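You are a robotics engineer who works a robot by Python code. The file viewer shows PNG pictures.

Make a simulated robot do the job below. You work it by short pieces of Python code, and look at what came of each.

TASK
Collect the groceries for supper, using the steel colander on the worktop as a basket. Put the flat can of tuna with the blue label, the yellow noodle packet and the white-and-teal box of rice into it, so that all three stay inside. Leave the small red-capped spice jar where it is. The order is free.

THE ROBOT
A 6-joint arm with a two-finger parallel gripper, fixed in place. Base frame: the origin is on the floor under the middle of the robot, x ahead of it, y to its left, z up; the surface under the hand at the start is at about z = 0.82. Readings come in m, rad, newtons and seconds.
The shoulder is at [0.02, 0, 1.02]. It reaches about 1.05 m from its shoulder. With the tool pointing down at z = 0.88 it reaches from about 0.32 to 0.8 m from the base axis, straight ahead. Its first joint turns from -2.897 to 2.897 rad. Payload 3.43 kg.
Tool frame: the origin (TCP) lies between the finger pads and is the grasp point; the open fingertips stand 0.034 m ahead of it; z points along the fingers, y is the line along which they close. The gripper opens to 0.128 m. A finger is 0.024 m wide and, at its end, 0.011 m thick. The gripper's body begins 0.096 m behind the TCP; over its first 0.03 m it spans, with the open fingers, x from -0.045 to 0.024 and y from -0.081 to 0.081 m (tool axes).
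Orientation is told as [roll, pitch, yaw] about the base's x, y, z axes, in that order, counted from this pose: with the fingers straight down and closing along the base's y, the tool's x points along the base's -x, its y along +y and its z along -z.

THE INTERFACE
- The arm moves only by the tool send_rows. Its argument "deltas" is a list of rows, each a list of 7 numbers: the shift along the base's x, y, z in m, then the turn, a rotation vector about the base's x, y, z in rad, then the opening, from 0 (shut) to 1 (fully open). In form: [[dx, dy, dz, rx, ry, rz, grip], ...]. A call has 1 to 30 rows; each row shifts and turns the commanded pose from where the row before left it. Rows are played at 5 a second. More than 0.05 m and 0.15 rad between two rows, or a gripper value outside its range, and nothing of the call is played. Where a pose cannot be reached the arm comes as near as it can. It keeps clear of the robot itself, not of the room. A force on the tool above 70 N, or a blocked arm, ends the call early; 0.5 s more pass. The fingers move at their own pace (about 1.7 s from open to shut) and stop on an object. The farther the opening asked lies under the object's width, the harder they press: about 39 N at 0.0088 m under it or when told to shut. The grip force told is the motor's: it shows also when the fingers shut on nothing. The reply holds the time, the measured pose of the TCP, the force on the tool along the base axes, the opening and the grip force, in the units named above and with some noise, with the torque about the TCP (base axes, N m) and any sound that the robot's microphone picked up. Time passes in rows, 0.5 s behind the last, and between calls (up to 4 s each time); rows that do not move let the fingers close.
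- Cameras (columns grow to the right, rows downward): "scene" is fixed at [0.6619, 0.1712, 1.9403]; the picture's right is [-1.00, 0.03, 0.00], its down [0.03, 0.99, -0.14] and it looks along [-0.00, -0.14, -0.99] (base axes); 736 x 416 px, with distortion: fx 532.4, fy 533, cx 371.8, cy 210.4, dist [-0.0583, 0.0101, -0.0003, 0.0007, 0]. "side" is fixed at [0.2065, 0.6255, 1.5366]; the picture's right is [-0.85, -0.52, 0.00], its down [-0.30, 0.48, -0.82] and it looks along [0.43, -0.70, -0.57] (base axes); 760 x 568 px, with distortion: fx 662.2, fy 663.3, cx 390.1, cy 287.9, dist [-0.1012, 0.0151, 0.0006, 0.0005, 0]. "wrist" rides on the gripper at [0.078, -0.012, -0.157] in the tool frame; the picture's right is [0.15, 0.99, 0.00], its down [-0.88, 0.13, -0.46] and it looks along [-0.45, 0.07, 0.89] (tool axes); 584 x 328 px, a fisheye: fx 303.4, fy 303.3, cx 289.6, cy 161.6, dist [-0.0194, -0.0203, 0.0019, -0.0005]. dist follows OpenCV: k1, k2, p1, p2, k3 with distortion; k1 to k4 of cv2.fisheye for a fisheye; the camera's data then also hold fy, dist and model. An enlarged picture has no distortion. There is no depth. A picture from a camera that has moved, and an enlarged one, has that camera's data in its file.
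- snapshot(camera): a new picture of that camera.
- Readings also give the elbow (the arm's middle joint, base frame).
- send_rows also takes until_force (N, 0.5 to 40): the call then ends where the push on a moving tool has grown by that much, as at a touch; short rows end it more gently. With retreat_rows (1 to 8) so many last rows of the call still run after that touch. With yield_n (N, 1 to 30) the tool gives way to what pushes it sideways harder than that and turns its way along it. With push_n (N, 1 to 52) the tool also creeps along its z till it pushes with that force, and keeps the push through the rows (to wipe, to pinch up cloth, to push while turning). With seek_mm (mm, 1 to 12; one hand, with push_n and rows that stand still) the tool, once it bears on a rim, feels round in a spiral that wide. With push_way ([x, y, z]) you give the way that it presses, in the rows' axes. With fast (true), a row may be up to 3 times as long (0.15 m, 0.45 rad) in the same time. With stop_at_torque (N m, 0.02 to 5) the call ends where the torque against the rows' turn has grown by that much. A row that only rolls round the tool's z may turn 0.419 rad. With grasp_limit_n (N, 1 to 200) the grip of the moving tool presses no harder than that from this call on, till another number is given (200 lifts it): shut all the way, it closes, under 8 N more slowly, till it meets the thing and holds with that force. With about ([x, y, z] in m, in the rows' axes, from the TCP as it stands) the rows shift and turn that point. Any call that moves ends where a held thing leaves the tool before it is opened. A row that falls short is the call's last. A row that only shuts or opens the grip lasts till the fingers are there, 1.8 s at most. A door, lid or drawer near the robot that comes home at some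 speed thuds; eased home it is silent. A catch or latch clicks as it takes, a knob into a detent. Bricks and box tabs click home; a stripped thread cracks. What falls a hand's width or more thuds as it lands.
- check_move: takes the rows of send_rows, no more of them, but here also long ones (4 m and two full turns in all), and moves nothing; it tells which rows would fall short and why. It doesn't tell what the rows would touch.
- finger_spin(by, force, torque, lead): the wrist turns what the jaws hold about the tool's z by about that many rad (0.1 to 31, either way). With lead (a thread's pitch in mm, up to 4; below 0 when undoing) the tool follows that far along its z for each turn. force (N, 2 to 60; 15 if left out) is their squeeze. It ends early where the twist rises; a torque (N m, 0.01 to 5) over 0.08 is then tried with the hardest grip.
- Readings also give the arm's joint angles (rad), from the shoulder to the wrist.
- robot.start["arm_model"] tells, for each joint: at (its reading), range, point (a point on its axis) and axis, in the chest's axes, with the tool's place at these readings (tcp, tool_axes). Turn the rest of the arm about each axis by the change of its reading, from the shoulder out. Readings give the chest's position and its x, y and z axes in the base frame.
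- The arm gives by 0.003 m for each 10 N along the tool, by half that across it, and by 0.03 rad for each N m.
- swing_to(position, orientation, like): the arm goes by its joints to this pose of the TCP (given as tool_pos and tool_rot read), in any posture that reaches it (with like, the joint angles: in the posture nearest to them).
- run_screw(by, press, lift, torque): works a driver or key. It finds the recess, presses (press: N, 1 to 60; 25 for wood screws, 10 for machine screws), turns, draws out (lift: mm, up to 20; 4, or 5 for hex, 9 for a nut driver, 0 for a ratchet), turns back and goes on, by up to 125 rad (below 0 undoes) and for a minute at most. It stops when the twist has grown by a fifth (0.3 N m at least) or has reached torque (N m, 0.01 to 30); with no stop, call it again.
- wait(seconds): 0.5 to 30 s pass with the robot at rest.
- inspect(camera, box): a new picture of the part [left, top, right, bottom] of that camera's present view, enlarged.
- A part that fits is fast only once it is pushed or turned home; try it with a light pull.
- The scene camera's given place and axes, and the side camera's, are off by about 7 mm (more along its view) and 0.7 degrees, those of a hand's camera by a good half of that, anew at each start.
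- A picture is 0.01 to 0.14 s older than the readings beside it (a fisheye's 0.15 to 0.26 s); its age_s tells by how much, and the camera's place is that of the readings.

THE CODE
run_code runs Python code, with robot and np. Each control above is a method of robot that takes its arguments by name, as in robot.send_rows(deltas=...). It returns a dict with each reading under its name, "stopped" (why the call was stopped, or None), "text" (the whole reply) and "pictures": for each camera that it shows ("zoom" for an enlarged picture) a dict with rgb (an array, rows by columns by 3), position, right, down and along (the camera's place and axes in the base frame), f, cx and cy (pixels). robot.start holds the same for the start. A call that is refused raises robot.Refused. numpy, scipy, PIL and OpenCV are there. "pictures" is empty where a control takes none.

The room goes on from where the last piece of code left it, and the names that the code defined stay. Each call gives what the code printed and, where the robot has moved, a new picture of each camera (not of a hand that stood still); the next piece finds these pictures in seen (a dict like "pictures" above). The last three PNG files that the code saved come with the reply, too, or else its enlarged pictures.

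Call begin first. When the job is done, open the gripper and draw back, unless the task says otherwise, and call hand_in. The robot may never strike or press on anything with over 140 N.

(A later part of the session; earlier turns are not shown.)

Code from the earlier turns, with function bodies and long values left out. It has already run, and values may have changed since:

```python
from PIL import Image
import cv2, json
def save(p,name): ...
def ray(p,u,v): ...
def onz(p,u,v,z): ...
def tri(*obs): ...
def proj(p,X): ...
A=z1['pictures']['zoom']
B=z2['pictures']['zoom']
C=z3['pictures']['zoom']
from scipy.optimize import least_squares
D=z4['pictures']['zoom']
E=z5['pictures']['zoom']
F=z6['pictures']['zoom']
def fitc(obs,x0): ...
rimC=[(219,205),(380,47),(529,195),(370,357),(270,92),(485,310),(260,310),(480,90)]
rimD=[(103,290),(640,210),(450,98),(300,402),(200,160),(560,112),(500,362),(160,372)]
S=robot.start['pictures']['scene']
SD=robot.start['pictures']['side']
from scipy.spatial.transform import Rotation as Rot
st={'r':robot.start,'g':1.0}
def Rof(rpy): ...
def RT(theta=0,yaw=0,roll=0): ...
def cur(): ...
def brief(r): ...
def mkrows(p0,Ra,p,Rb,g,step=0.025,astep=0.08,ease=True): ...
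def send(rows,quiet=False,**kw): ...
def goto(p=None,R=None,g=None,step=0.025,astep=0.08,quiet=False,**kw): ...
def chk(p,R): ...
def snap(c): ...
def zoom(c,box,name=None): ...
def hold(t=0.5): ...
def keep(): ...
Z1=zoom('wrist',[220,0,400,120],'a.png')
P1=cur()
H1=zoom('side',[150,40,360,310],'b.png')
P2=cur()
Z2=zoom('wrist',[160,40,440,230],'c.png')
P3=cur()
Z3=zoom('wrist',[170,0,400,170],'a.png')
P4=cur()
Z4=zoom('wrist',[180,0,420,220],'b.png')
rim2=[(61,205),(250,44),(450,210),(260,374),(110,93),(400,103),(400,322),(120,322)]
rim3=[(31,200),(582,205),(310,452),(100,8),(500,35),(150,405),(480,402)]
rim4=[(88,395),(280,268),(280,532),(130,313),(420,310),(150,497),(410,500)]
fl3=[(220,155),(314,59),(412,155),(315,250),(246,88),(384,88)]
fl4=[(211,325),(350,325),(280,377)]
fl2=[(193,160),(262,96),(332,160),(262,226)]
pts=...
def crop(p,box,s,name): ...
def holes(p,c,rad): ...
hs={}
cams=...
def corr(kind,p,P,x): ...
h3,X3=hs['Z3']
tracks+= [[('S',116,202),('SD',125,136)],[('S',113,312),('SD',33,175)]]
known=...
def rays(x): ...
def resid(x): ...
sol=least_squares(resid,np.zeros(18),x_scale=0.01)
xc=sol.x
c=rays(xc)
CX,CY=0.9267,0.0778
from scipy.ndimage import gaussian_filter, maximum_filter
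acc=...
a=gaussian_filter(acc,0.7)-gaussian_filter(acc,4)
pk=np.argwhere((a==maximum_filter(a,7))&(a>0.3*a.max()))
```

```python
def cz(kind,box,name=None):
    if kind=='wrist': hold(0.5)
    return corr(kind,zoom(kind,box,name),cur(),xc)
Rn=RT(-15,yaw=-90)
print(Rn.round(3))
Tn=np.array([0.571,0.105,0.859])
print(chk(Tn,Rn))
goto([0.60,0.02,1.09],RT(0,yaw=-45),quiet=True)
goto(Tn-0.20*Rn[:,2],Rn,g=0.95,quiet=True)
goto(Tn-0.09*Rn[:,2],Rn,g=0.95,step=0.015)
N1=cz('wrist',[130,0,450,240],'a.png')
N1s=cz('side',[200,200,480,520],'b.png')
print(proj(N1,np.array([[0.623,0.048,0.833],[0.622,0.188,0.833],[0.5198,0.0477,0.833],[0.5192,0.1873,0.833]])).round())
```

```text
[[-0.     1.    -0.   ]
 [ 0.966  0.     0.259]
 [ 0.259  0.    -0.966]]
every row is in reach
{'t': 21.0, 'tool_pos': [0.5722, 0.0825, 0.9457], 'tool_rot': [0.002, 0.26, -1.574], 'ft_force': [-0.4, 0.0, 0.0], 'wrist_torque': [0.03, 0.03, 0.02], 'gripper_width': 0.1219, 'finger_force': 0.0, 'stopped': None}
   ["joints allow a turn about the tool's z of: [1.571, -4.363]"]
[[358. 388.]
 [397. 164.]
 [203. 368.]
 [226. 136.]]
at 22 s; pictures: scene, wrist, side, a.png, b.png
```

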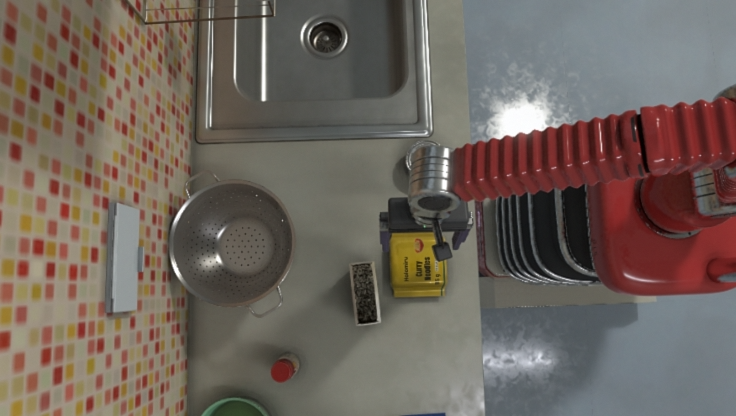

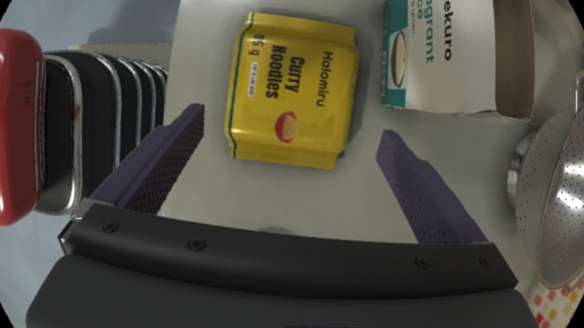

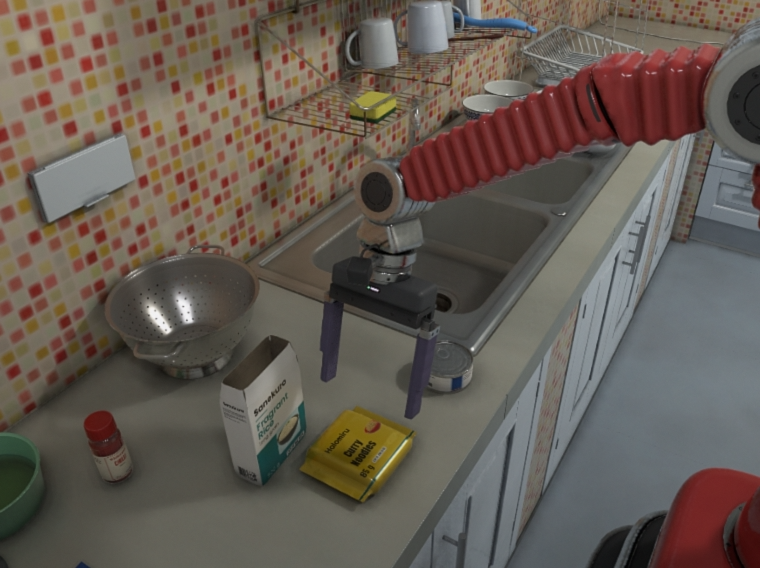

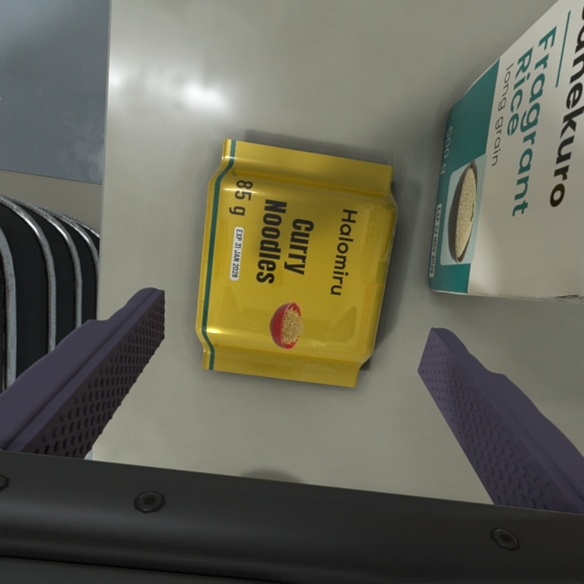

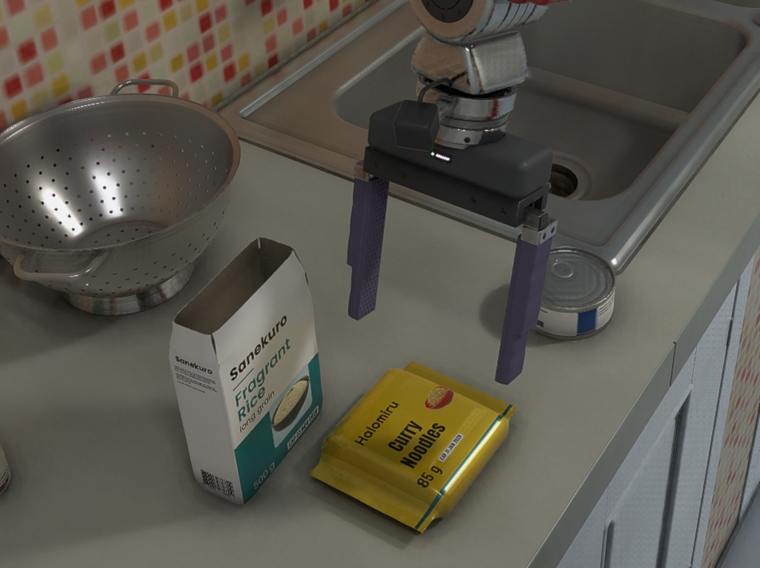

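```python
for q in [(225,139),(392,165),(356,388),(202,369),(209,182),(196,330),(398,205),(374,352)]:
    print(q,[onz(N1,*q,z).round(4)[:2] for z in (0.826,0.833,0.842)])
print([onz(c['A'],*q,0.833).round(4)[:2] for q in [(351,100),(354,235),(528,95),(534,235)]])
print('box',onz(N1,430,290,0.817).round(4),onz(N1,451,108,0.817).round(4),tri((N1,430,290),(c['B'],356,335),(c['Z1'],172,291)),tri((N1,451,108),(c['B'],226,492)))
```

```text
(225, 139) [array([0.5181, 0.1877]), array([0.5191, 0.1858]), array([0.5202, 0.1834])]
(392, 165) [array([0.621 , 0.1891]), array([0.6194, 0.1872]), array([0.6173, 0.1847])]
(356, 388) [array([0.6236, 0.0464]), array([0.622, 0.048]), array([0.6199, 0.05  ])]
(202, 369) [array([0.5186, 0.0457]), array([0.5195, 0.0473]), array([0.5207, 0.0493])]
(209, 182) [array([0.5112, 0.1623]), array([0.5123, 0.1611]), array([0.5137, 0.1594])]
(196, 330) [array([0.5121, 0.0711]), array([0.5132, 0.0721]), array([0.5146, 0.0733])]
(398, 205) [array([0.6292, 0.1669]), array([0.6275, 0.1655]), array([0.6251, 0.1637])]
(374, 352) [array([0.6314, 0.0727]), array([0.6295, 0.0736]), array([0.6272, 0.0748])]
[array([0.6279, 0.0737]), array([0.6284, 0.1605]), array([0.5129, 0.0732]), array([0.5129, 0.1633])]
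box [0.6639 0.1186 0.817 ] [0.6534 0.2296 0.817 ] (array([0.6651, 0.1184, 0.8133]), [0.0003, 0.0006, 0.0009]) (array([0.6531, 0.2287, 0.8198]), [0.0006, 0.0006])
at 22 s; pictures: none, as the robot has not moved
```

```python
Tn=np.array([0.5705,0.105,0.859])
goto(Tn-0.05*Rn[:,2],Rn,g=1.0,step=0.012)
goto(Tn-0.05*Rn[:,2],Rn,g=1.0,quiet=True)
r=goto(Tn,Rn,step=0.005,until_force=4)
N2=cz('wrist',[130,0,450,240],'a.png')
N2s=cz('side',[210,280,470,520],'b.png')
```

```text
{'t': 23.2, 'tool_pos': [0.5701, 0.0904, 0.9082], 'tool_rot': [-0.007, 0.259, -1.571], 'ft_force': [-0.2, -0.1, 0.8], 'wrist_torque': [-0.01, 0.0, 0.01], 'gripper_width': 0.1283, 'finger_force': 0.1, 'stopped': None}
   ["joints allow a turn about the tool's z of: [1.571, -4.363]"]
{'t': 26.8, 'tool_pos': [0.57, 0.1071, 0.8593], 'tool_rot': [0.001, 0.261, -1.569], 'ft_force': [0.2, -0.7, -0.5], 'wrist_torque': [0.04, 0.01, -0.01], 'gripper_width': 0.1283, 'finger_force': 0.1, 'stopped': None}
   ["joints allow a turn about the tool's z of: [1.571, -4.363]"]
at 27 s; pictures: scene, wrist, side, a.png, b.png
```

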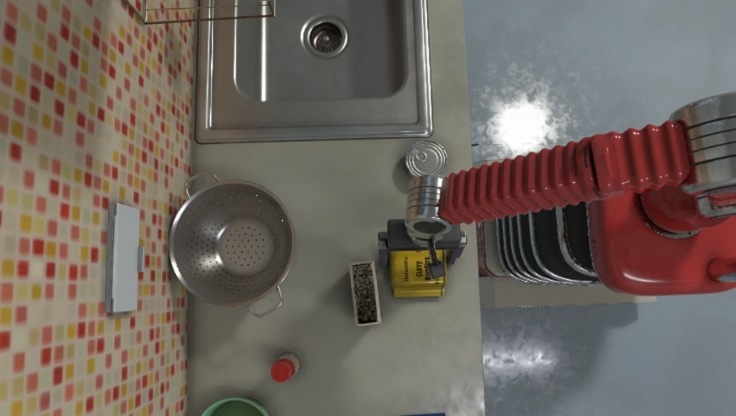

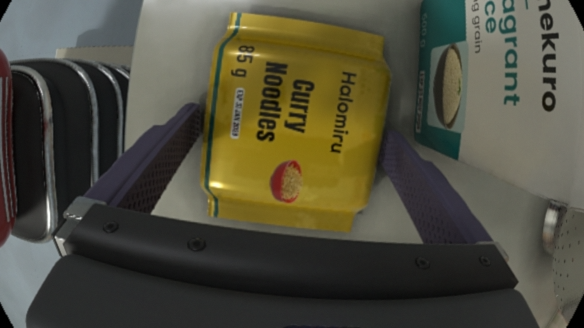

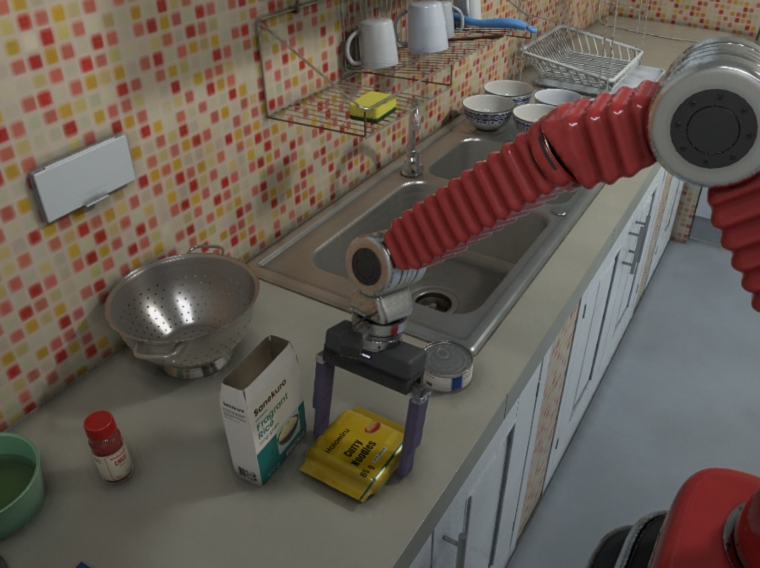

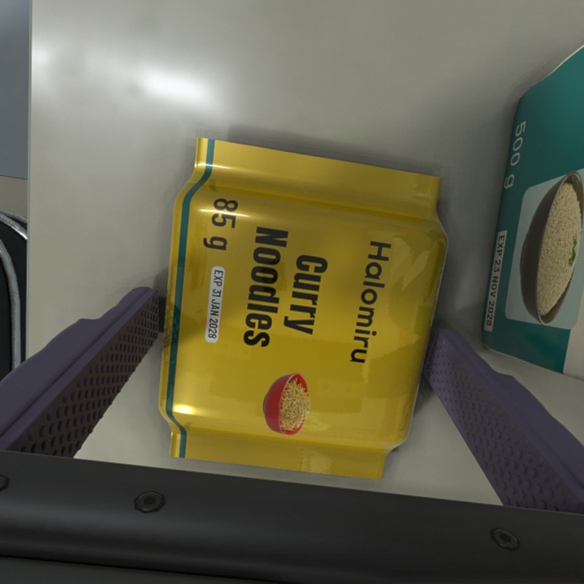

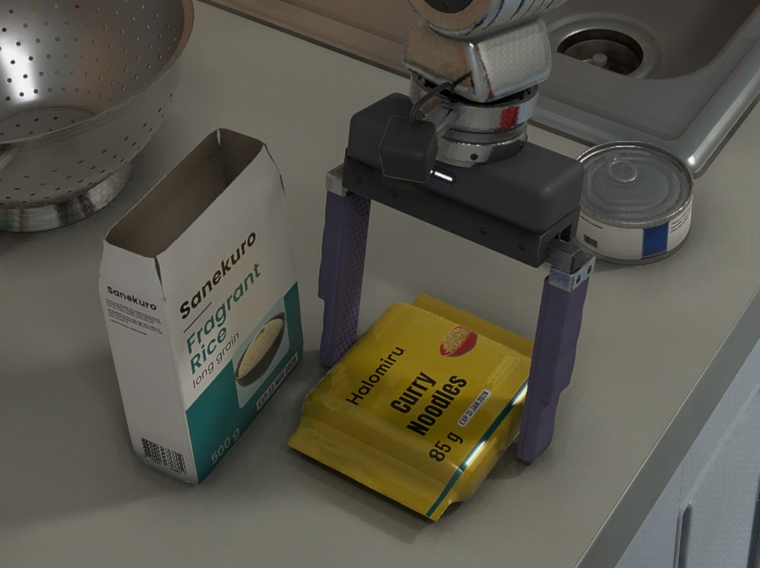

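```python
r=send([[0,0,0,0,0,0,0.0]],grasp_limit_n=12)
r=hold(1.0); brief(r)
Pg=cur()
goto(Pg[0]+[-0.003,-0.008,0.04],step=0.01)
r=hold(1.0); brief(r)
N3=cz('wrist',[130,0,450,240],'a.png')
```

```text
{'t': 29.5, 'tool_pos': [0.57, 0.1072, 0.8595], 'tool_rot': [-0.003, 0.258, -1.571], 'ft_force': [-0.2, -0.3, -0.5], 'wrist_torque': [-0.02, 0.01, -0.01], 'gripper_width': 0.1105, 'finger_force': 10.9, 'stopped': None}
   ['mean force: [-0.09, 0.02, -0.05]', "joints allow a turn about the tool's z of: [1.571, -4.363]"]
{'t': 30.5, 'tool_pos': [0.57, 0.1073, 0.8595], 'tool_rot': [-0.003, 0.258, -1.571], 'ft_force': [-0.2, -0.2, -0.4], 'wrist_torque': [0.02, 0.01, 0.02], 'gripper_width': 0.1104, 'finger_force': 9.7, 'stopped': None}
   ['mean force: [-0.28, -0.01, 0.16]']
{'t': 32.2, 'tool_pos': [0.5677, 0.0994, 0.8989], 'tool_rot': [-0.003, 0.258, -1.571], 'ft_force': [0.2, -0.1, -0.5], 'wrist_torque': [-0.08, 0.02, -0.02], 'gripper_width': 0.1104, 'finger_force': 9.6, 'stopped': None}
   ["joints allow a turn about the tool's z of: [1.571, -4.363]"]
{'t': 33.2, 'tool_pos': [0.5677, 0.0996, 0.8987], 'tool_rot': [-0.003, 0.258, -1.571], 'ft_force': [0.8, -0.2, -0.6], 'wrist_torque': [-0.02, 0.03, 0.01], 'gripper_width': 0.1104, 'finger_force': 10.0, 'stopped': None}
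   ['mean force: [0.1, -0.22, -1.21]']
at 34 s; pictures: scene, wrist, side, a.png
```

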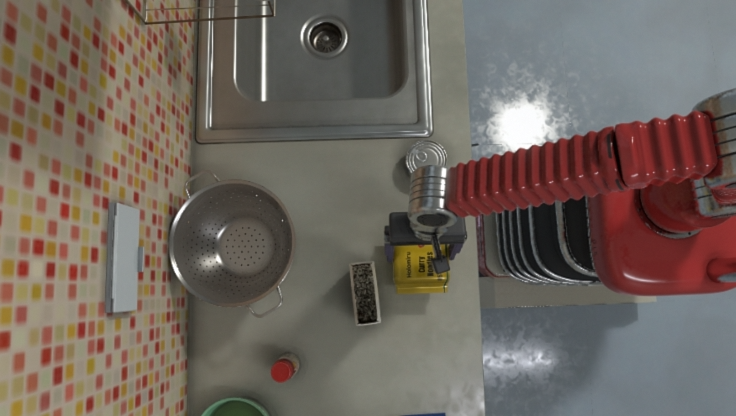

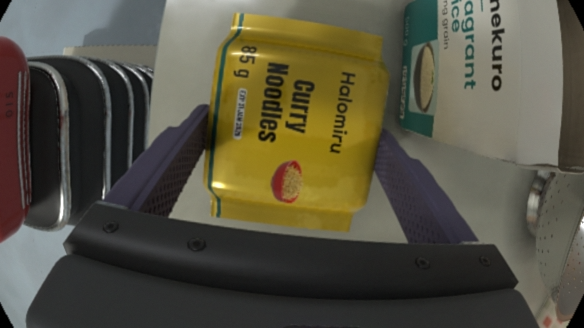

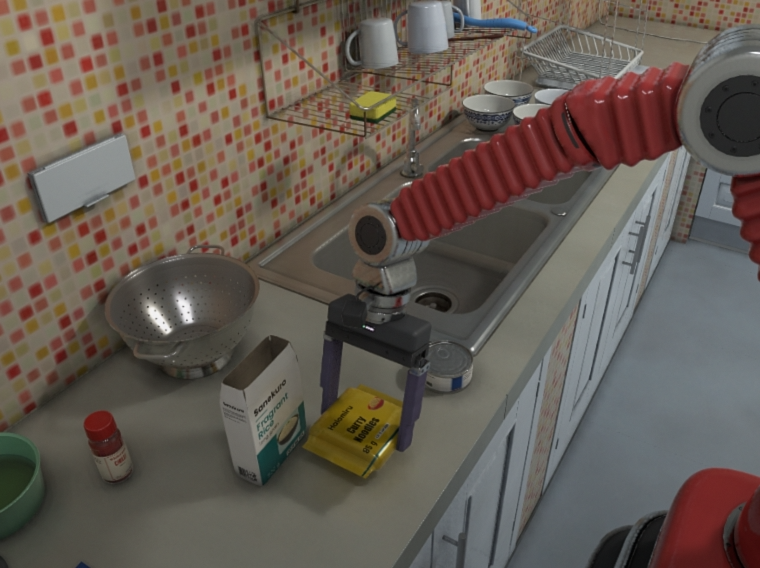

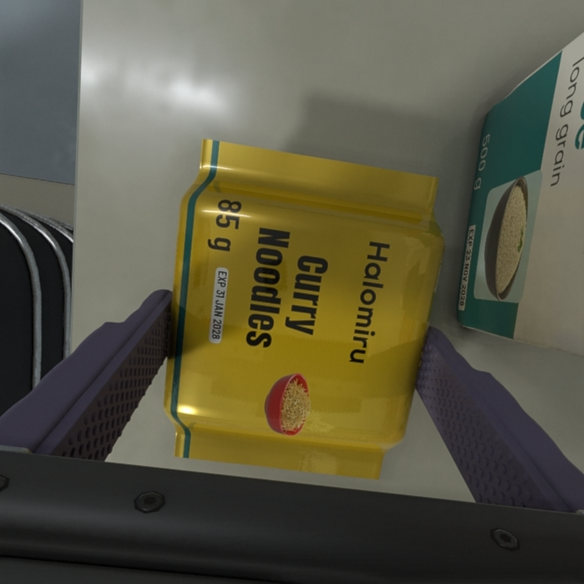

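```python
prof=np.array([(0,0.839),(0.0525,0.839),(0.064,0.846),(0.073,0.855),(0.082,0.864),(0.089,0.874),(0.096,0.884),(0.101,0.895),(0.105,0.907),(0.109,0.925),(0.111,0.942),(0.120,0.943)])
def bowld(X):
    q=np.stack([np.hypot(X[:,0]-CX,X[:,1]-CY),X[:,2]],1); best=np.full(len(q),9.)
    for a,b in zip(prof[:-1],prof[1:]):
        t=np.clip((q-a)@(b-a)/((b-a)@(b-a)),0,1); best=np.minimum(best,np.linalg.norm(q-a-t[:,None]*(b-a),axis=1))
    ins=(q[:,0]<0.12)&(q[:,1]<np.interp(q[:,0],prof[:,0],prof[:,1]))
    return np.where(ins,-best,best)
def grid(xs,ys,zs,n=7):
    return np.array(np.meshgrid(np.linspace(*xs,n),np.linspace(*ys,n),np.linspace(*zs,n))).reshape(3,-1).T
def hand(w):
    f=np.vstack([grid((-.012,.012),(w/2,w/2+.011),(-.01,.034)),grid((-.012,.012),(w/2,w/2+.017),(-.096,-.01))])
    return {'fing':np.vstack([f,f*[1,-1,1]]),'body':grid((-.03,.024),(-.083,.083),(-.15,-.096),12),'cam':grid((.06,.1),(-.03,.006),(-.19,-.15))}
nc=np.array([0.570,0.118,0.833])
loc=np.array([(sx*a,sy*b,h) for sx in(1,-1) for sy in(1,-1) for a,b,h in[(.0515,.07,0),(.0575,.046,0),(.05,.042,.0175),(.05,.042,-.0175),(.0575,.044,-.009)]])
npts=(nc+loc-Pg[0])@Pg[1]; ncen=(nc-Pg[0])@Pg[1]
YAW=5; U=np.array([np.cos(np.radians(YAW)),np.sin(np.radians(YAW)),0]); V=np.array([-U[1],U[0],0]); O=np.array([CX,CY,0])
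for th in (42,45,48):
    R=RT(th,YAW); res=[]
    for du in np.arange(0.02,0.07,0.002):
        for z in np.arange(0.96,0.88,-0.001):
            p=O+du*U+[0,0,z]
            if bowld(p+npts@R.T).min()<0: break
        res.append((du,z+.001))
    for du,z in res[5::2]:
        p=O+du*U+[0,0,z]; X=p+npts@R.T; d=bowld(X)
        if z<0.95: print(th,round(du,3),round(z,3),'minU',round(((X-O)@U).min(),3),'lowgap',round(d[X[:,2]<0.9].min(),4),'upgap',round(d[X[:,2]>0.92].min(),4),{k:round(bowld(p+v@R.T).min(),4) for k,v in hand(0.124).items()})
```

```text
42 0.03 0.922 minU 0.008 lowgap 0.0009 upgap 0.0108 {'fing': np.float64(0.0082), 'body': np.float64(0.0376), 'cam': np.float64(0.0341)}
42 0.034 0.922 minU 0.012 lowgap 0.0006 upgap 0.0074 {'fing': np.float64(0.0058), 'body': np.float64(0.0384), 'cam': np.float64(0.0314)}
42 0.038 0.922 minU 0.016 lowgap 0.0 upgap 0.004 {'fing': np.float64(0.0032), 'body': np.float64(0.0392), 'cam': np.float64(0.0289)}
42 0.042 0.923 minU 0.02 lowgap 0.0002 upgap 0.0007 {'fing': np.float64(0.0008), 'body': np.float64(0.0409), 'cam': np.float64(0.0276)}
42 0.046 0.941 minU 0.024 lowgap 0.0119 upgap 0.0009 {'fing': np.float64(0.0021), 'body': np.float64(0.058), 'cam': np.float64(0.0434)}
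42 0.05 0.941 minU 0.028 lowgap 0.0095 upgap 0.0005 {'fing': np.float64(-0.0008), 'body': np.float64(0.0586), 'cam': np.float64(0.0428)}
42 0.054 0.941 minU 0.032 lowgap 0.007 upgap 0.0001 {'fing': np.float64(-0.0037), 'body': np.float64(0.0591), 'cam': np.float64(0.0426)}
42 0.058 0.934 minU 0.036 lowgap 0.0004 upgap 0.0007 {'fing': np.float64(-0.0083), 'body': np.float64(0.0533), 'cam': np.float64(0.0356)}
42 0.062 0.938 minU 0.04 lowgap 0.0 upgap 0.0053 {'fing': np.float64(-0.0104), 'body': np.float64(0.0573), 'cam': np.float64(0.0397)}
42 0.066 0.943 minU 0.044 lowgap 0.0002 upgap 0.0101 {'fing': np.float64(-0.0107), 'body': np.float64(0.0622), 'cam': np.float64(0.0451)}
45 0.03 0.923 minU 0.011 lowgap 0.0005 upgap 0.0116 {'fing': np.float64(0.0086), 'body': np.float64(0.0339), 'cam': np.float64(0.0298)}
45 0.034 0.924 minU 0.015 lowgap 0.0008 upgap 0.0083 {'fing': np.float64(0.0064), 'body': np.float64(0.0356), 'cam': np.float64(0.0278)}
45 0.038 0.924 minU 0.019 lowgap 0.0001 upgap 0.0049 {'fing': np.float64(0.0037), 'body': np.float64(0.0365), 'cam': np.float64(0.0249)}
45 0.042 0.925 minU 0.023 lowgap 0.0001 upgap 0.0015 {'fing': np.float64(0.0012), 'body': np.float64(0.0382), 'cam': np.float64(0.0228)}
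45 0.046 0.938 minU 0.027 lowgap 0.0083 upgap 0.0007 {'fing': np.float64(0.0012), 'body': np.float64(0.0507), 'cam': np.float64(0.0322)}
45 0.05 0.938 minU 0.031 lowgap 0.0058 upgap 0.0003 {'fing': np.float64(-0.0017), 'body': np.float64(0.0514), 'cam': np.float64(0.0311)}
45 0.054 0.939 minU 0.035 lowgap 0.0038 upgap 0.0009 {'fing': np.float64(-0.0044), 'body': np.float64(0.0529), 'cam': np.float64(0.0315)}
45 0.058 0.937 minU 0.039 lowgap 0.0 upgap 0.0026 {'fing': np.float64(-0.0079), 'body': np.float64(0.0517), 'cam': np.float64(0.0294)}
45 0.062 0.942 minU 0.043 lowgap 0.0002 upgap 0.0072 {'fing': np.float64(-0.0102), 'body': np.float64(0.0567), 'cam': np.float64(0.0344)}
45 0.066 0.947 minU 0.047 lowgap 0.0003 upgap 0.0132 {'fing': np.float64(-0.0098), 'body': np.float64(0.0616), 'cam': np.float64(0.0397)}
48 0.03 0.924 minU 0.014 lowgap 0.0001 upgap 0.0124 {'fing': np.float64(0.0089), 'body': np.float64(0.0301), 'cam': np.float64(0.0258)}
48 0.034 0.925 minU 0.018 lowgap 0.0002 upgap 0.0091 {'fing': np.float64(0.0065), 'body': np.float64(0.0319), 'cam': np.float64(0.0237)}
48 0.038 0.926 minU 0.022 lowgap 0.0002 upgap 0.0057 {'fing': np.float64(0.004), 'body': np.float64(0.0336), 'cam': np.float64(0.0212)}
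48 0.042 0.927 minU 0.026 lowgap 0.0001 upgap 0.0023 {'fing': np.float64(0.0015), 'body': np.float64(0.0354), 'cam': np.float64(0.0192)}
48 0.046 0.935 minU 0.03 lowgap 0.0048 upgap 0.0006 {'fing': np.float64(0.0004), 'body': np.float64(0.0434), 'cam': np.float64(0.0219)}
48 0.05 0.935 minU 0.034 lowgap 0.0022 upgap 0.0002 {'fing': np.float64(-0.0025), 'body': np.float64(0.0442), 'cam': np.float64(0.0199)}
48 0.054 0.936 minU 0.038 lowgap 0.0002 upgap 0.0008 {'fing': np.float64(-0.0053), 'body': np.float64(0.0458), 'cam': np.float64(0.0196)}
48 0.058 0.941 minU 0.042 lowgap 0.0004 upgap 0.006 {'fing': np.float64(-0.0076), 'body': np.float64(0.0509), 'cam': np.float64(0.0241)}
48 0.062 0.946 minU 0.046 lowgap 0.0005 upgap 0.0121 {'fing': np.float64(-0.009), 'body': np.float64(0.0559), 'cam': np.float64(0.0291)}
at 34 s; pictures: none, as the robot has not moved
```

```python
goto([0.565,0.04,0.97],quiet=True)
goto([0.58,0.0,1.08],RT(-5,-60),quiet=True)
goto([0.72,0.0,1.10],RT(15,0),quiet=True)
Rp=RT(46,YAW)
print(chk(O-0.06*U+[0,0,1.07],Rp))
goto(O-0.06*U+[0,0,1.07],Rp,quiet=True)
print(chk(O+0.015*U+[0,0,1.0],Rp))
goto(O+0.005*U+[0,0,1.04],Rp,quiet=True,step=0.02)
goto(O+0.02*U+[0,0,0.985],Rp,step=0.015)
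N4=cz('wrist',[130,0,450,240],'a.png'); brief(st['r'])
N4s=cz('side',[70,150,330,400],'b.png')
p,R=cur(); print(proj(N4,p+npts[::5]@R.T).round())
```

```text
every row is in reach
every row is in reach
{'t': 46.7, 'tool_pos': [0.9468, 0.0795, 0.9847], 'tool_rot': [0.007, -0.804, 0.081], 'ft_force': [-1.4, -0.1, -1.1], 'wrist_torque': [0.03, -0.01, 0.02], 'gripper_width': 0.1104, 'finger_force': 10.1, 'stopped': None}
   ["joints allow a turn about the tool's z of: [2.967, -2.967]"]
{'t': 47.2, 'tool_pos': [0.9465, 0.0796, 0.9844], 'tool_rot': [0.007, -0.804, 0.081], 'ft_force': [-0.3, -0.3, -1.2], 'wrist_torque': [0.01, 0.01, 0.01], 'gripper_width': 0.1104, 'finger_force': 10.7, 'stopped': None}
   ['mean force: [-0.27, 0.07, -1.15]']
[[446. 184.]
 [383. 486.]
 [202. 142.]
 [171. 461.]]
at 47 s; pictures: scene, wrist, side, a.png, b.png
```

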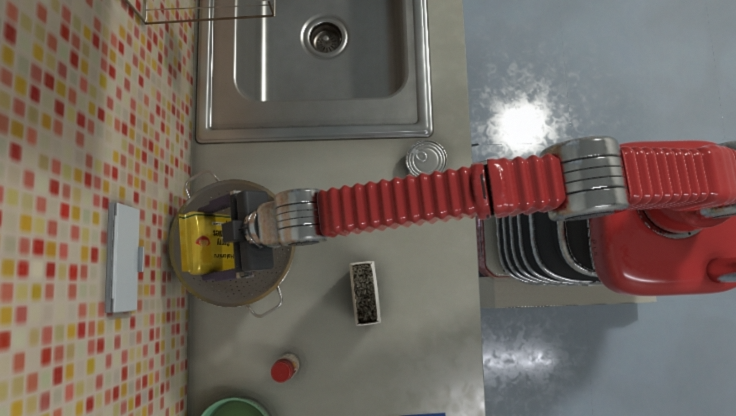

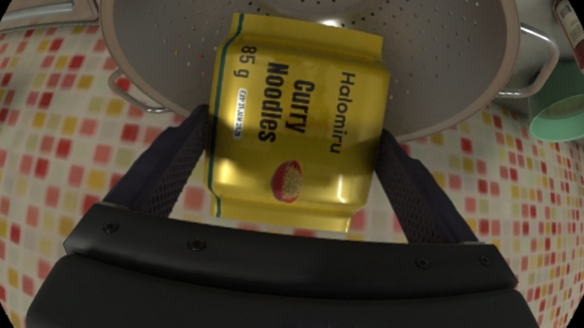

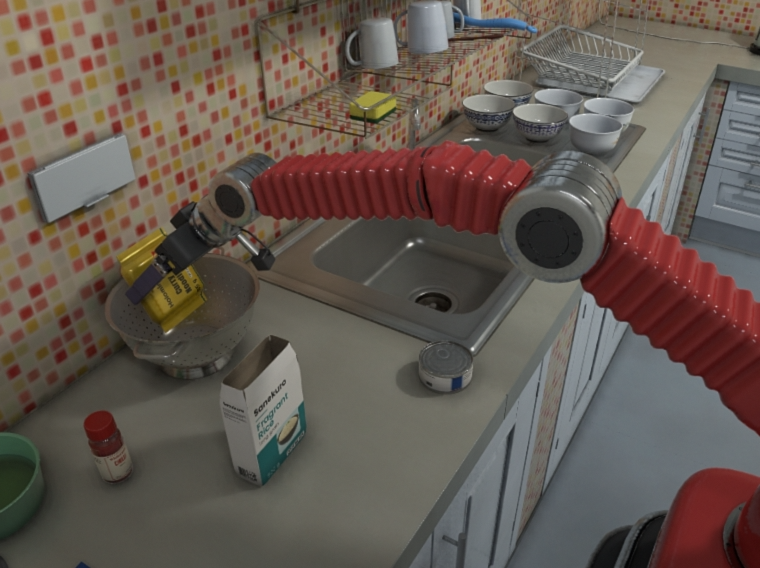

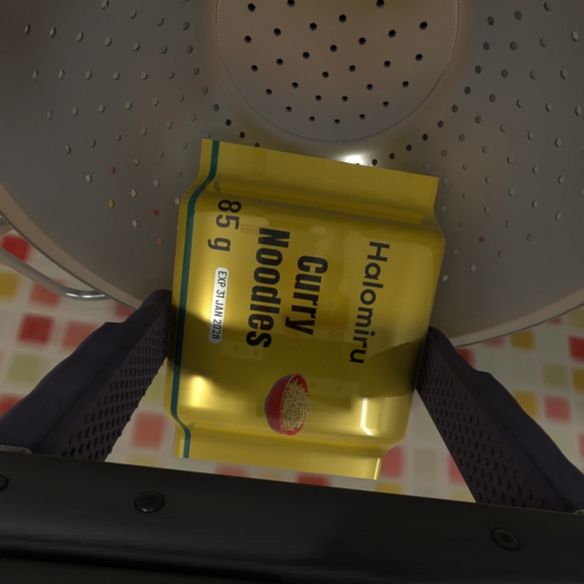

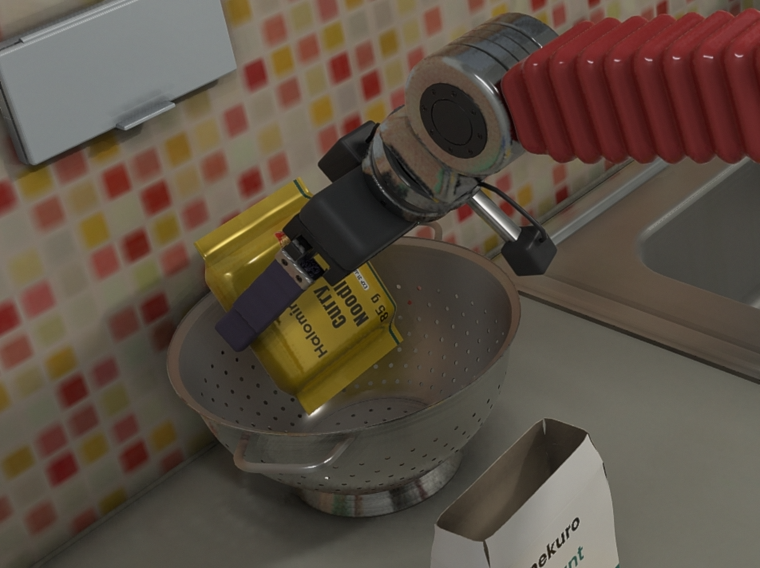

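```python
print('floor hole',onz(N4,343,18,0.839).round(4))
r=goto(O+0.034*U+[0,0,0.945],Rp,step=0.006,until_force=2.5)
if not r['stopped']:
    r=goto(O+0.042*U+[0,0,0.924],Rp,step=0.002,until_force=2)
N5=cz('wrist',[100,0,480,240],'a.png'); brief(st['r'])
N5s=cz('side',[70,170,330,400],'b.png')
```

```text
floor hole [0.9154 0.0767 0.839 ]
{'t': 49.5, 'tool_pos': [0.9604, 0.0812, 0.9465], 'tool_rot': [-0.005, -0.801, 0.098], 'ft_force': [0.3, -0.1, -0.6], 'wrist_torque': [-0.01, 0.01, 0.01], 'gripper_width': 0.1104, 'finger_force': 9.8, 'stopped': None}
   ["joints allow a turn about the tool's z of: [2.967, -2.967]"]
{'t': 52.7, 'tool_pos': [0.9672, 0.0803, 0.9264], 'tool_rot': [-0.007, -0.81, 0.09], 'ft_force': [0.1, -0.9, -2.1], 'wrist_torque': [0.05, 0.01, 0.03], 'gripper_width': 0.1104, 'finger_force': 10.3, 'stopped': "stopped in row 13: the force on the tool changed by as much as was asked; the commanded pose now lies on the row's line, as far along as the tool got"}
   ["joints allow a turn about the tool's z of: [2.967, -2.967]", "stopped in row 13: the force on the tool changed by as much as was asked; the commanded pose now lies on the row's line, as far along as the tool got"]
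{'t': 53.2, 'tool_pos': [0.9672, 0.0803, 0.9265], 'tool_rot': [-0.007, -0.81, 0.09], 'ft_force': [-0.9, 0.0, -0.7], 'wrist_torque': [0.02, 0.02, -0.01], 'gripper_width': 0.1104, 'finger_force': 9.8, 'stopped': None}
   ['mean force: [-0.13, -0.28, -0.86]']
at 53 s; pictures: scene, wrist, side, a.png, b.png
```

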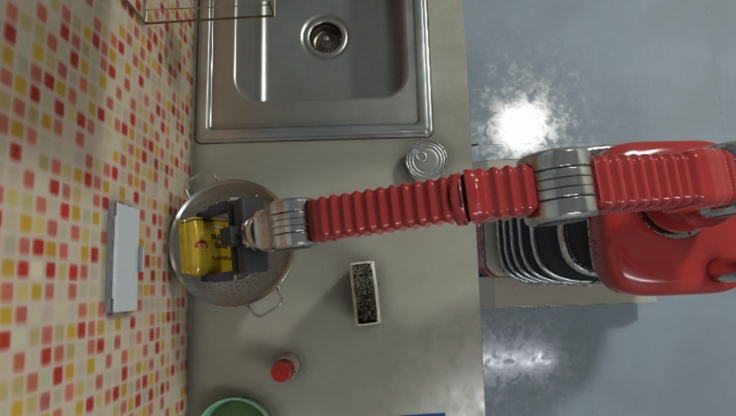

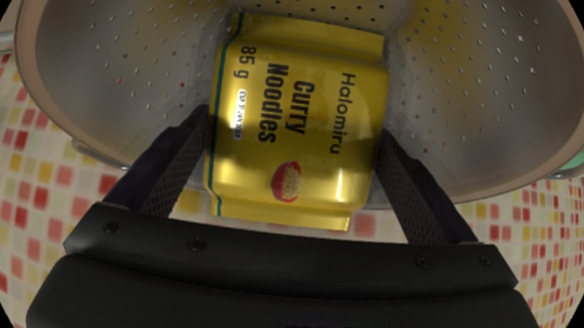

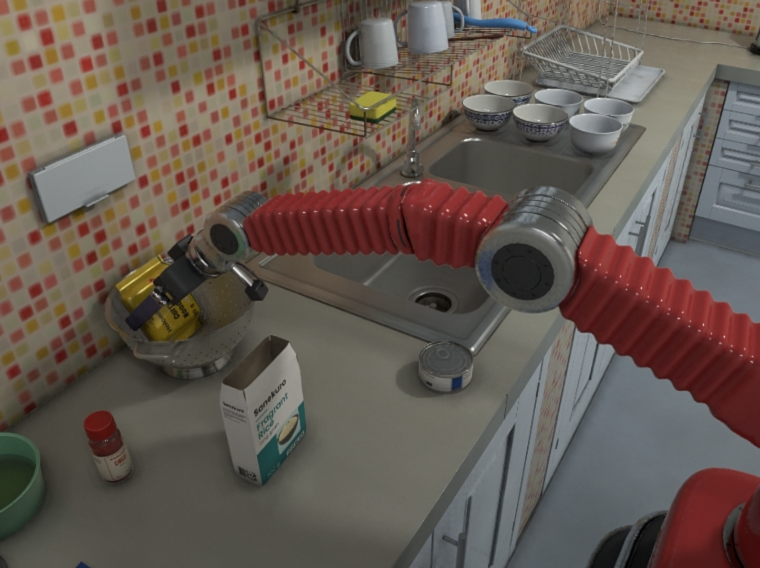

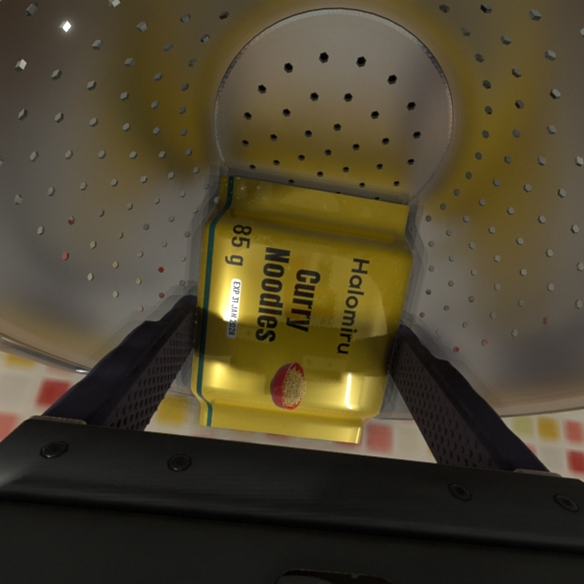

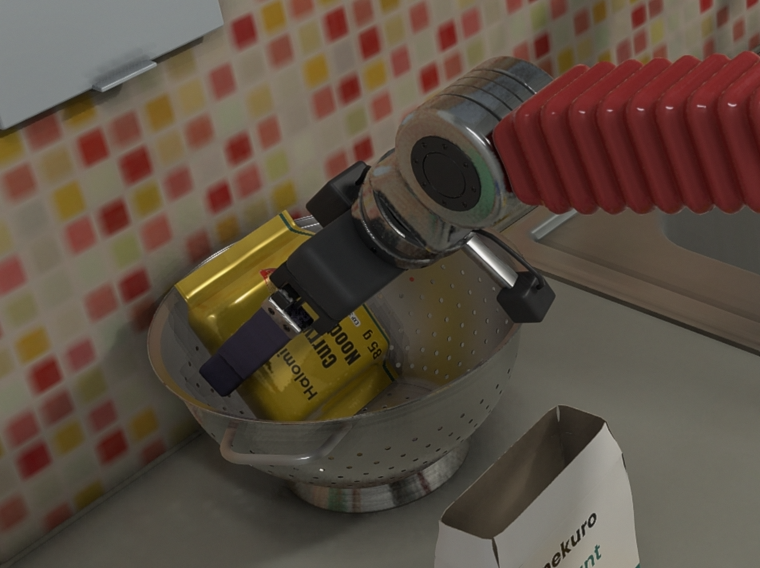

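```python
def mf(t=1.0):
    r=hold(t); return np.array(r['mean force'])
print(st['r'].keys())
for i in range(5):
    send([[0.0007,0.0,-0.0013,0,0,0,0]],quiet=True); f=mf(); print(st['r']['tool_pos'],f)
    if f[2]>-0.2: break
N5=cz('wrist',[100,0,480,240],'a.png')
```

```text
dict_keys(['stopped', 'text', 't', 'tool_pos', 'tool_rot', 'ft_force', 'mean force', 'wrist_torque', 'gripper_width', 'finger_force', 'joint angles', 'elbow', 'chest position', 'chest axes', 'pictures'])
[0.9679, 0.0792, 0.9265] [ 0.92 -0.21  1.77]
at 55 s; pictures: scene, wrist, side, a.png
```

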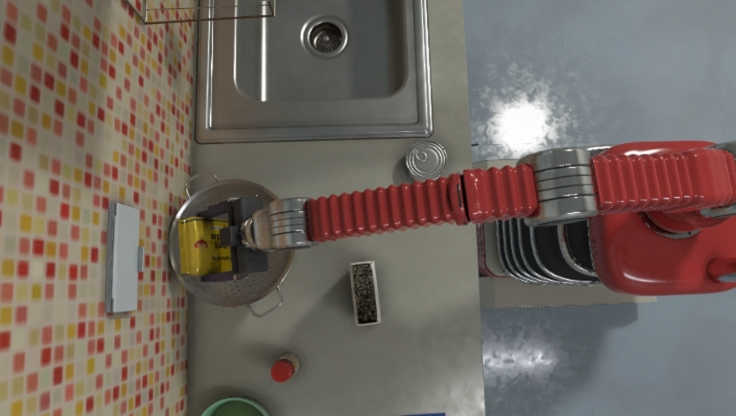

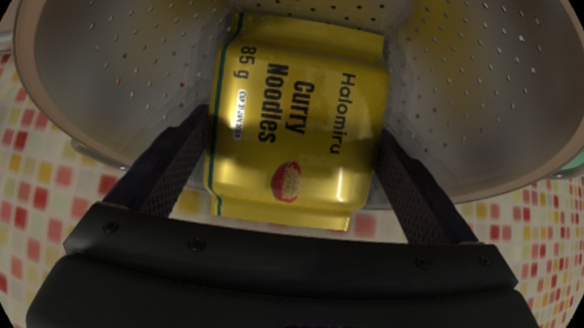

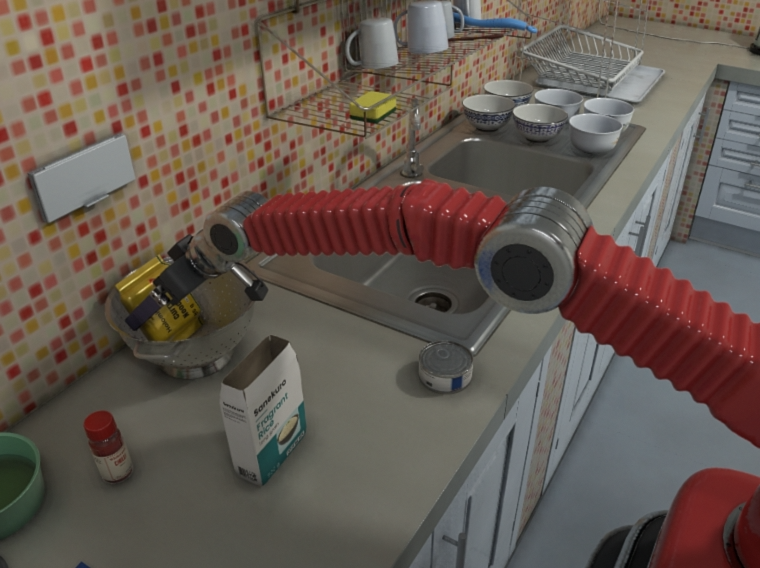

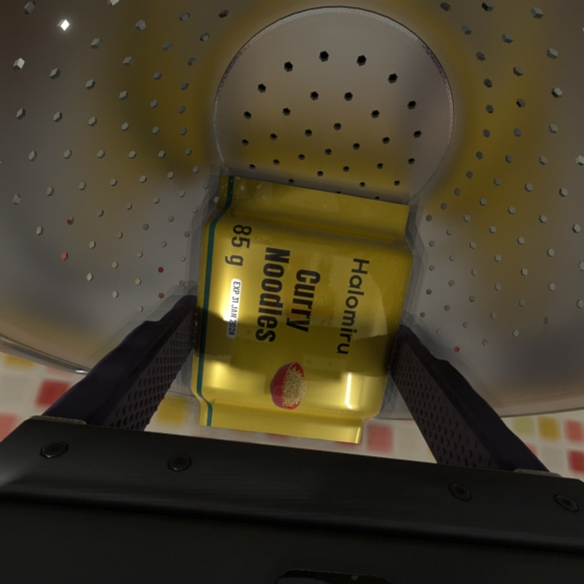

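```python
send([[0,0,0,0,0,0,0.915]]); print(mf())
send([[0,0,0,0,0,0,0.96]]); print(mf())
N6=cz('wrist',[100,0,480,240],'a.png')
N6s=cz('side',[70,170,330,400],'b.png')
```

```text
{'t': 55.9, 'tool_pos': [0.9671, 0.0811, 0.924], 'tool_rot': [-0.006, -0.806, 0.086], 'ft_force': [0.2, 0.6, 0.1], 'wrist_torque': [0.0, 0.0, -0.01], 'gripper_width': 0.117, 'finger_force': 0.0, 'stopped': None}
   ['mean force: [0.7, -0.23, 1.01]', "joints allow a turn about the tool's z of: [2.967, -2.967]"]
[-0.25  0.08 -0.03]
{'t': 57.5, 'tool_pos': [0.968, 0.0811, 0.9251], 'tool_rot': [-0.006, -0.807, 0.086], 'ft_force': [-0.5, 0.3, -0.4], 'wrist_torque': [0.05, -0.04, -0.02], 'gripper_width': 0.1229, 'finger_force': 0.1, 'stopped': None}
   ['mean force: [-0.46, -0.19, 0.21]', "joints allow a turn about the tool's z of: [2.967, -2.967]"]
[-0.52 -0.13  0.31]
at 59 s; pictures: scene, wrist, side, a.png, b.png
```

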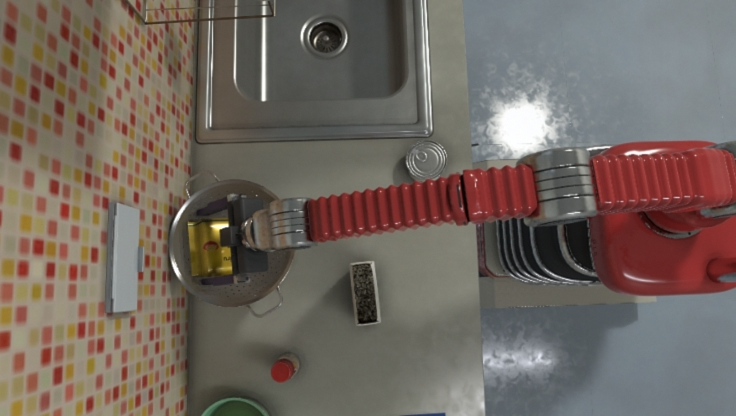

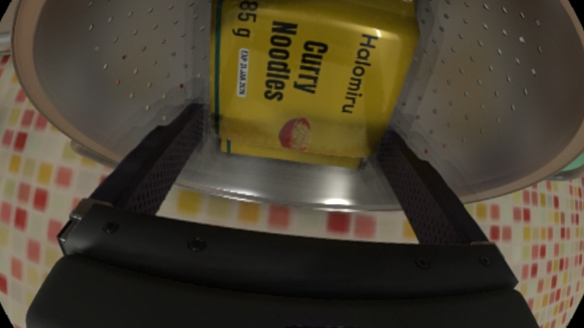

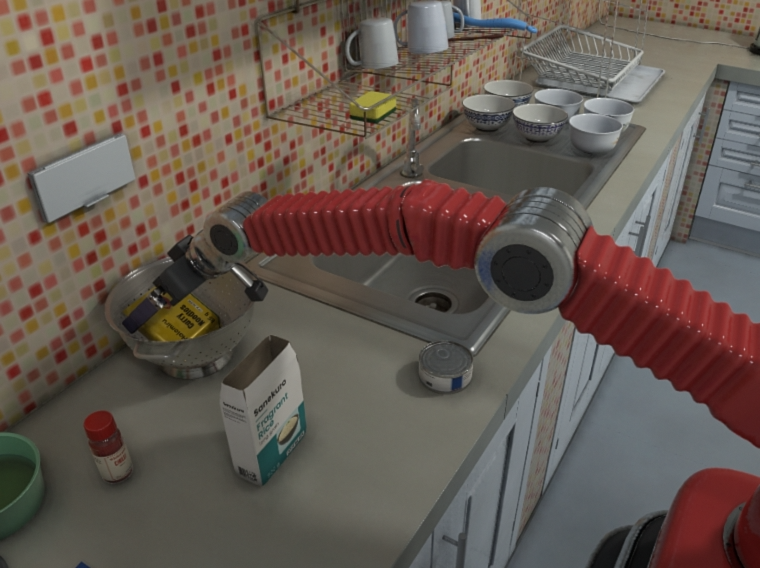

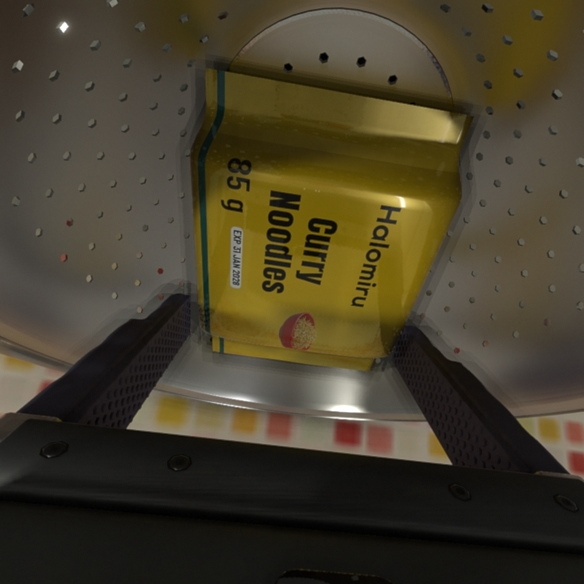

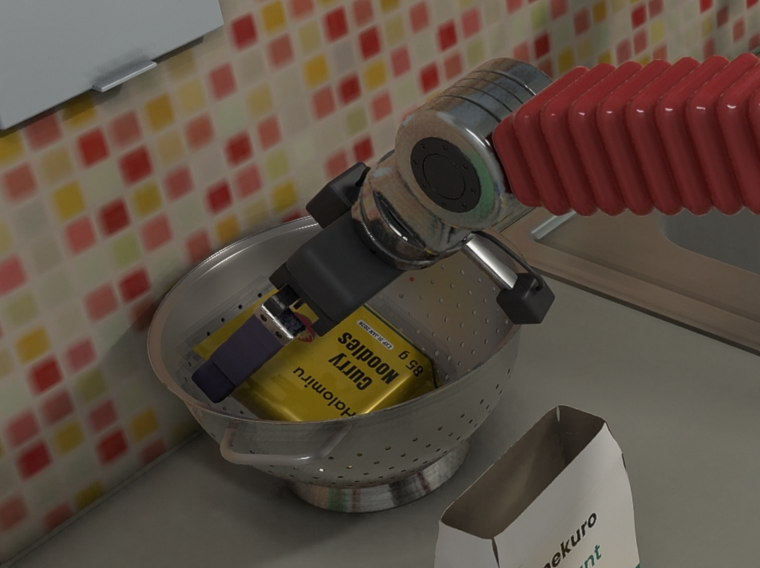

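```python
p,R=cur()
goto(p-0.03*R[:,2]+[0,0,0.01],step=0.006,quiet=True)
goto([0.88,0.075,1.04],RT(35,YAW),step=0.015,quiet=True)
goto([0.84,0.07,1.06],RT(22,YAW),step=0.015,quiet=True)
N7=cz('wrist',[170,0,410,220],'a.png')
goto([0.70,-0.06,1.10],RT(15,0),quiet=True)
N7s=cz('side',[90,225,280,390],'b.png')
N7c=cz('scene',[150,160,310,330],'c.png')
```

```text
at 68 s; pictures: scene, wrist, side, a.png, b.png, c.png
```

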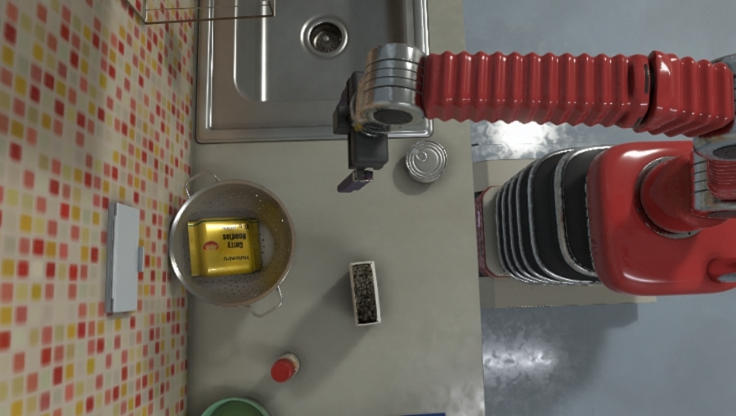

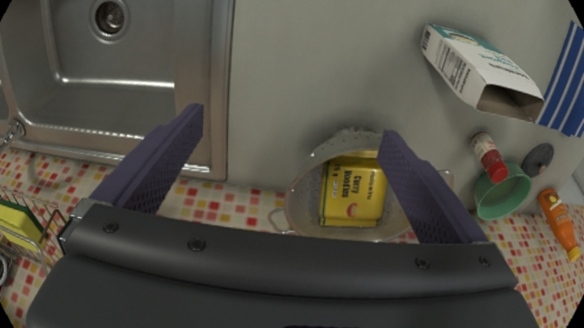

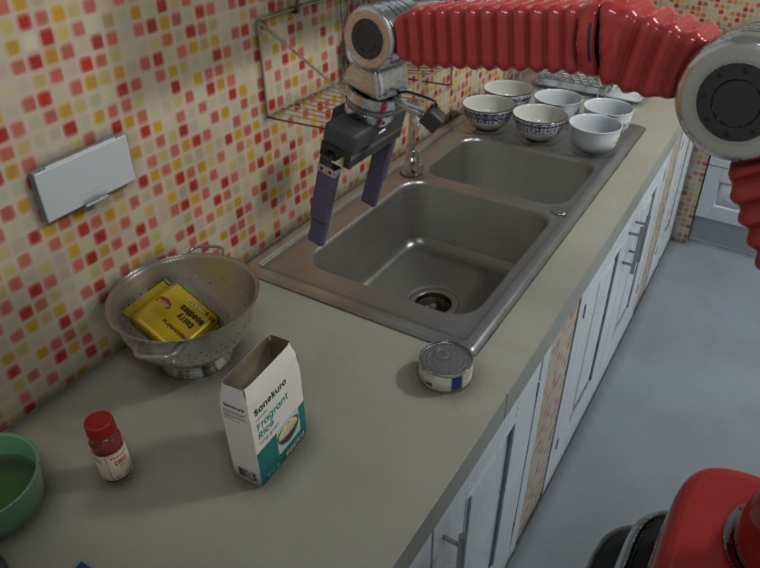

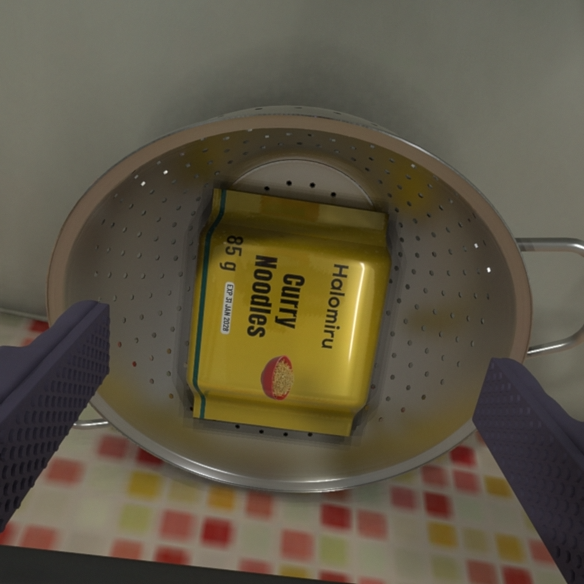

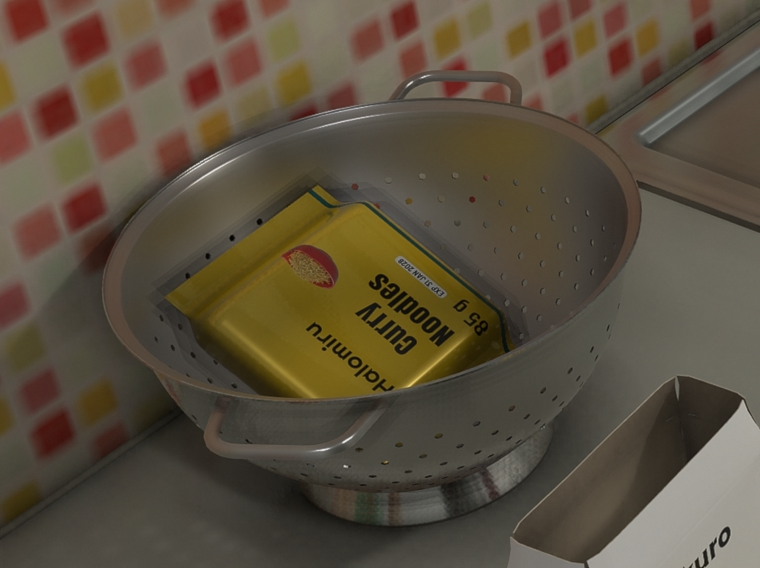

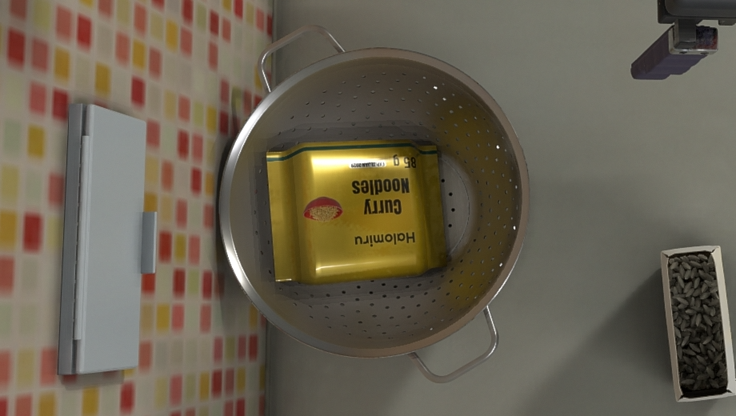

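```python
def uvz(X): X=np.array(X); return np.round([(X-O)@U,(X-O)@V,X[2]],4)
for obs in [((N7,214,188),(N7c,437,146),(N6,205,67)),((N7,386,213),(N7c,447,266),(N6,471,115)),((N7,193,417),(N7c,266,152),(N7s,318,185)),((N7,350,436),(N7c,275,283),(N7s,164,298)),((N7,279,378),(N7c,323,209),(N7s,311,267))]:
    X,e=tri(*obs); print(uvz(X),e)
```

```text
[-0.0325 -0.0516  0.8507] [0.0012, 0.0012, 0.0008]
[-0.0297  0.049   0.8424] [0.0016, 0.0021, 0.0019]
[ 0.0909 -0.0513  0.9131] [0.0001, 0.0001, 0.0001]
[0.0906 0.0521 0.9118] [0.0005, 0.0007, 0.0003]
[ 0.0504 -0.0011  0.9083] [0.0002, 0.0005, 0.0003]
at 68 s; pictures: none, as the robot has not moved
```

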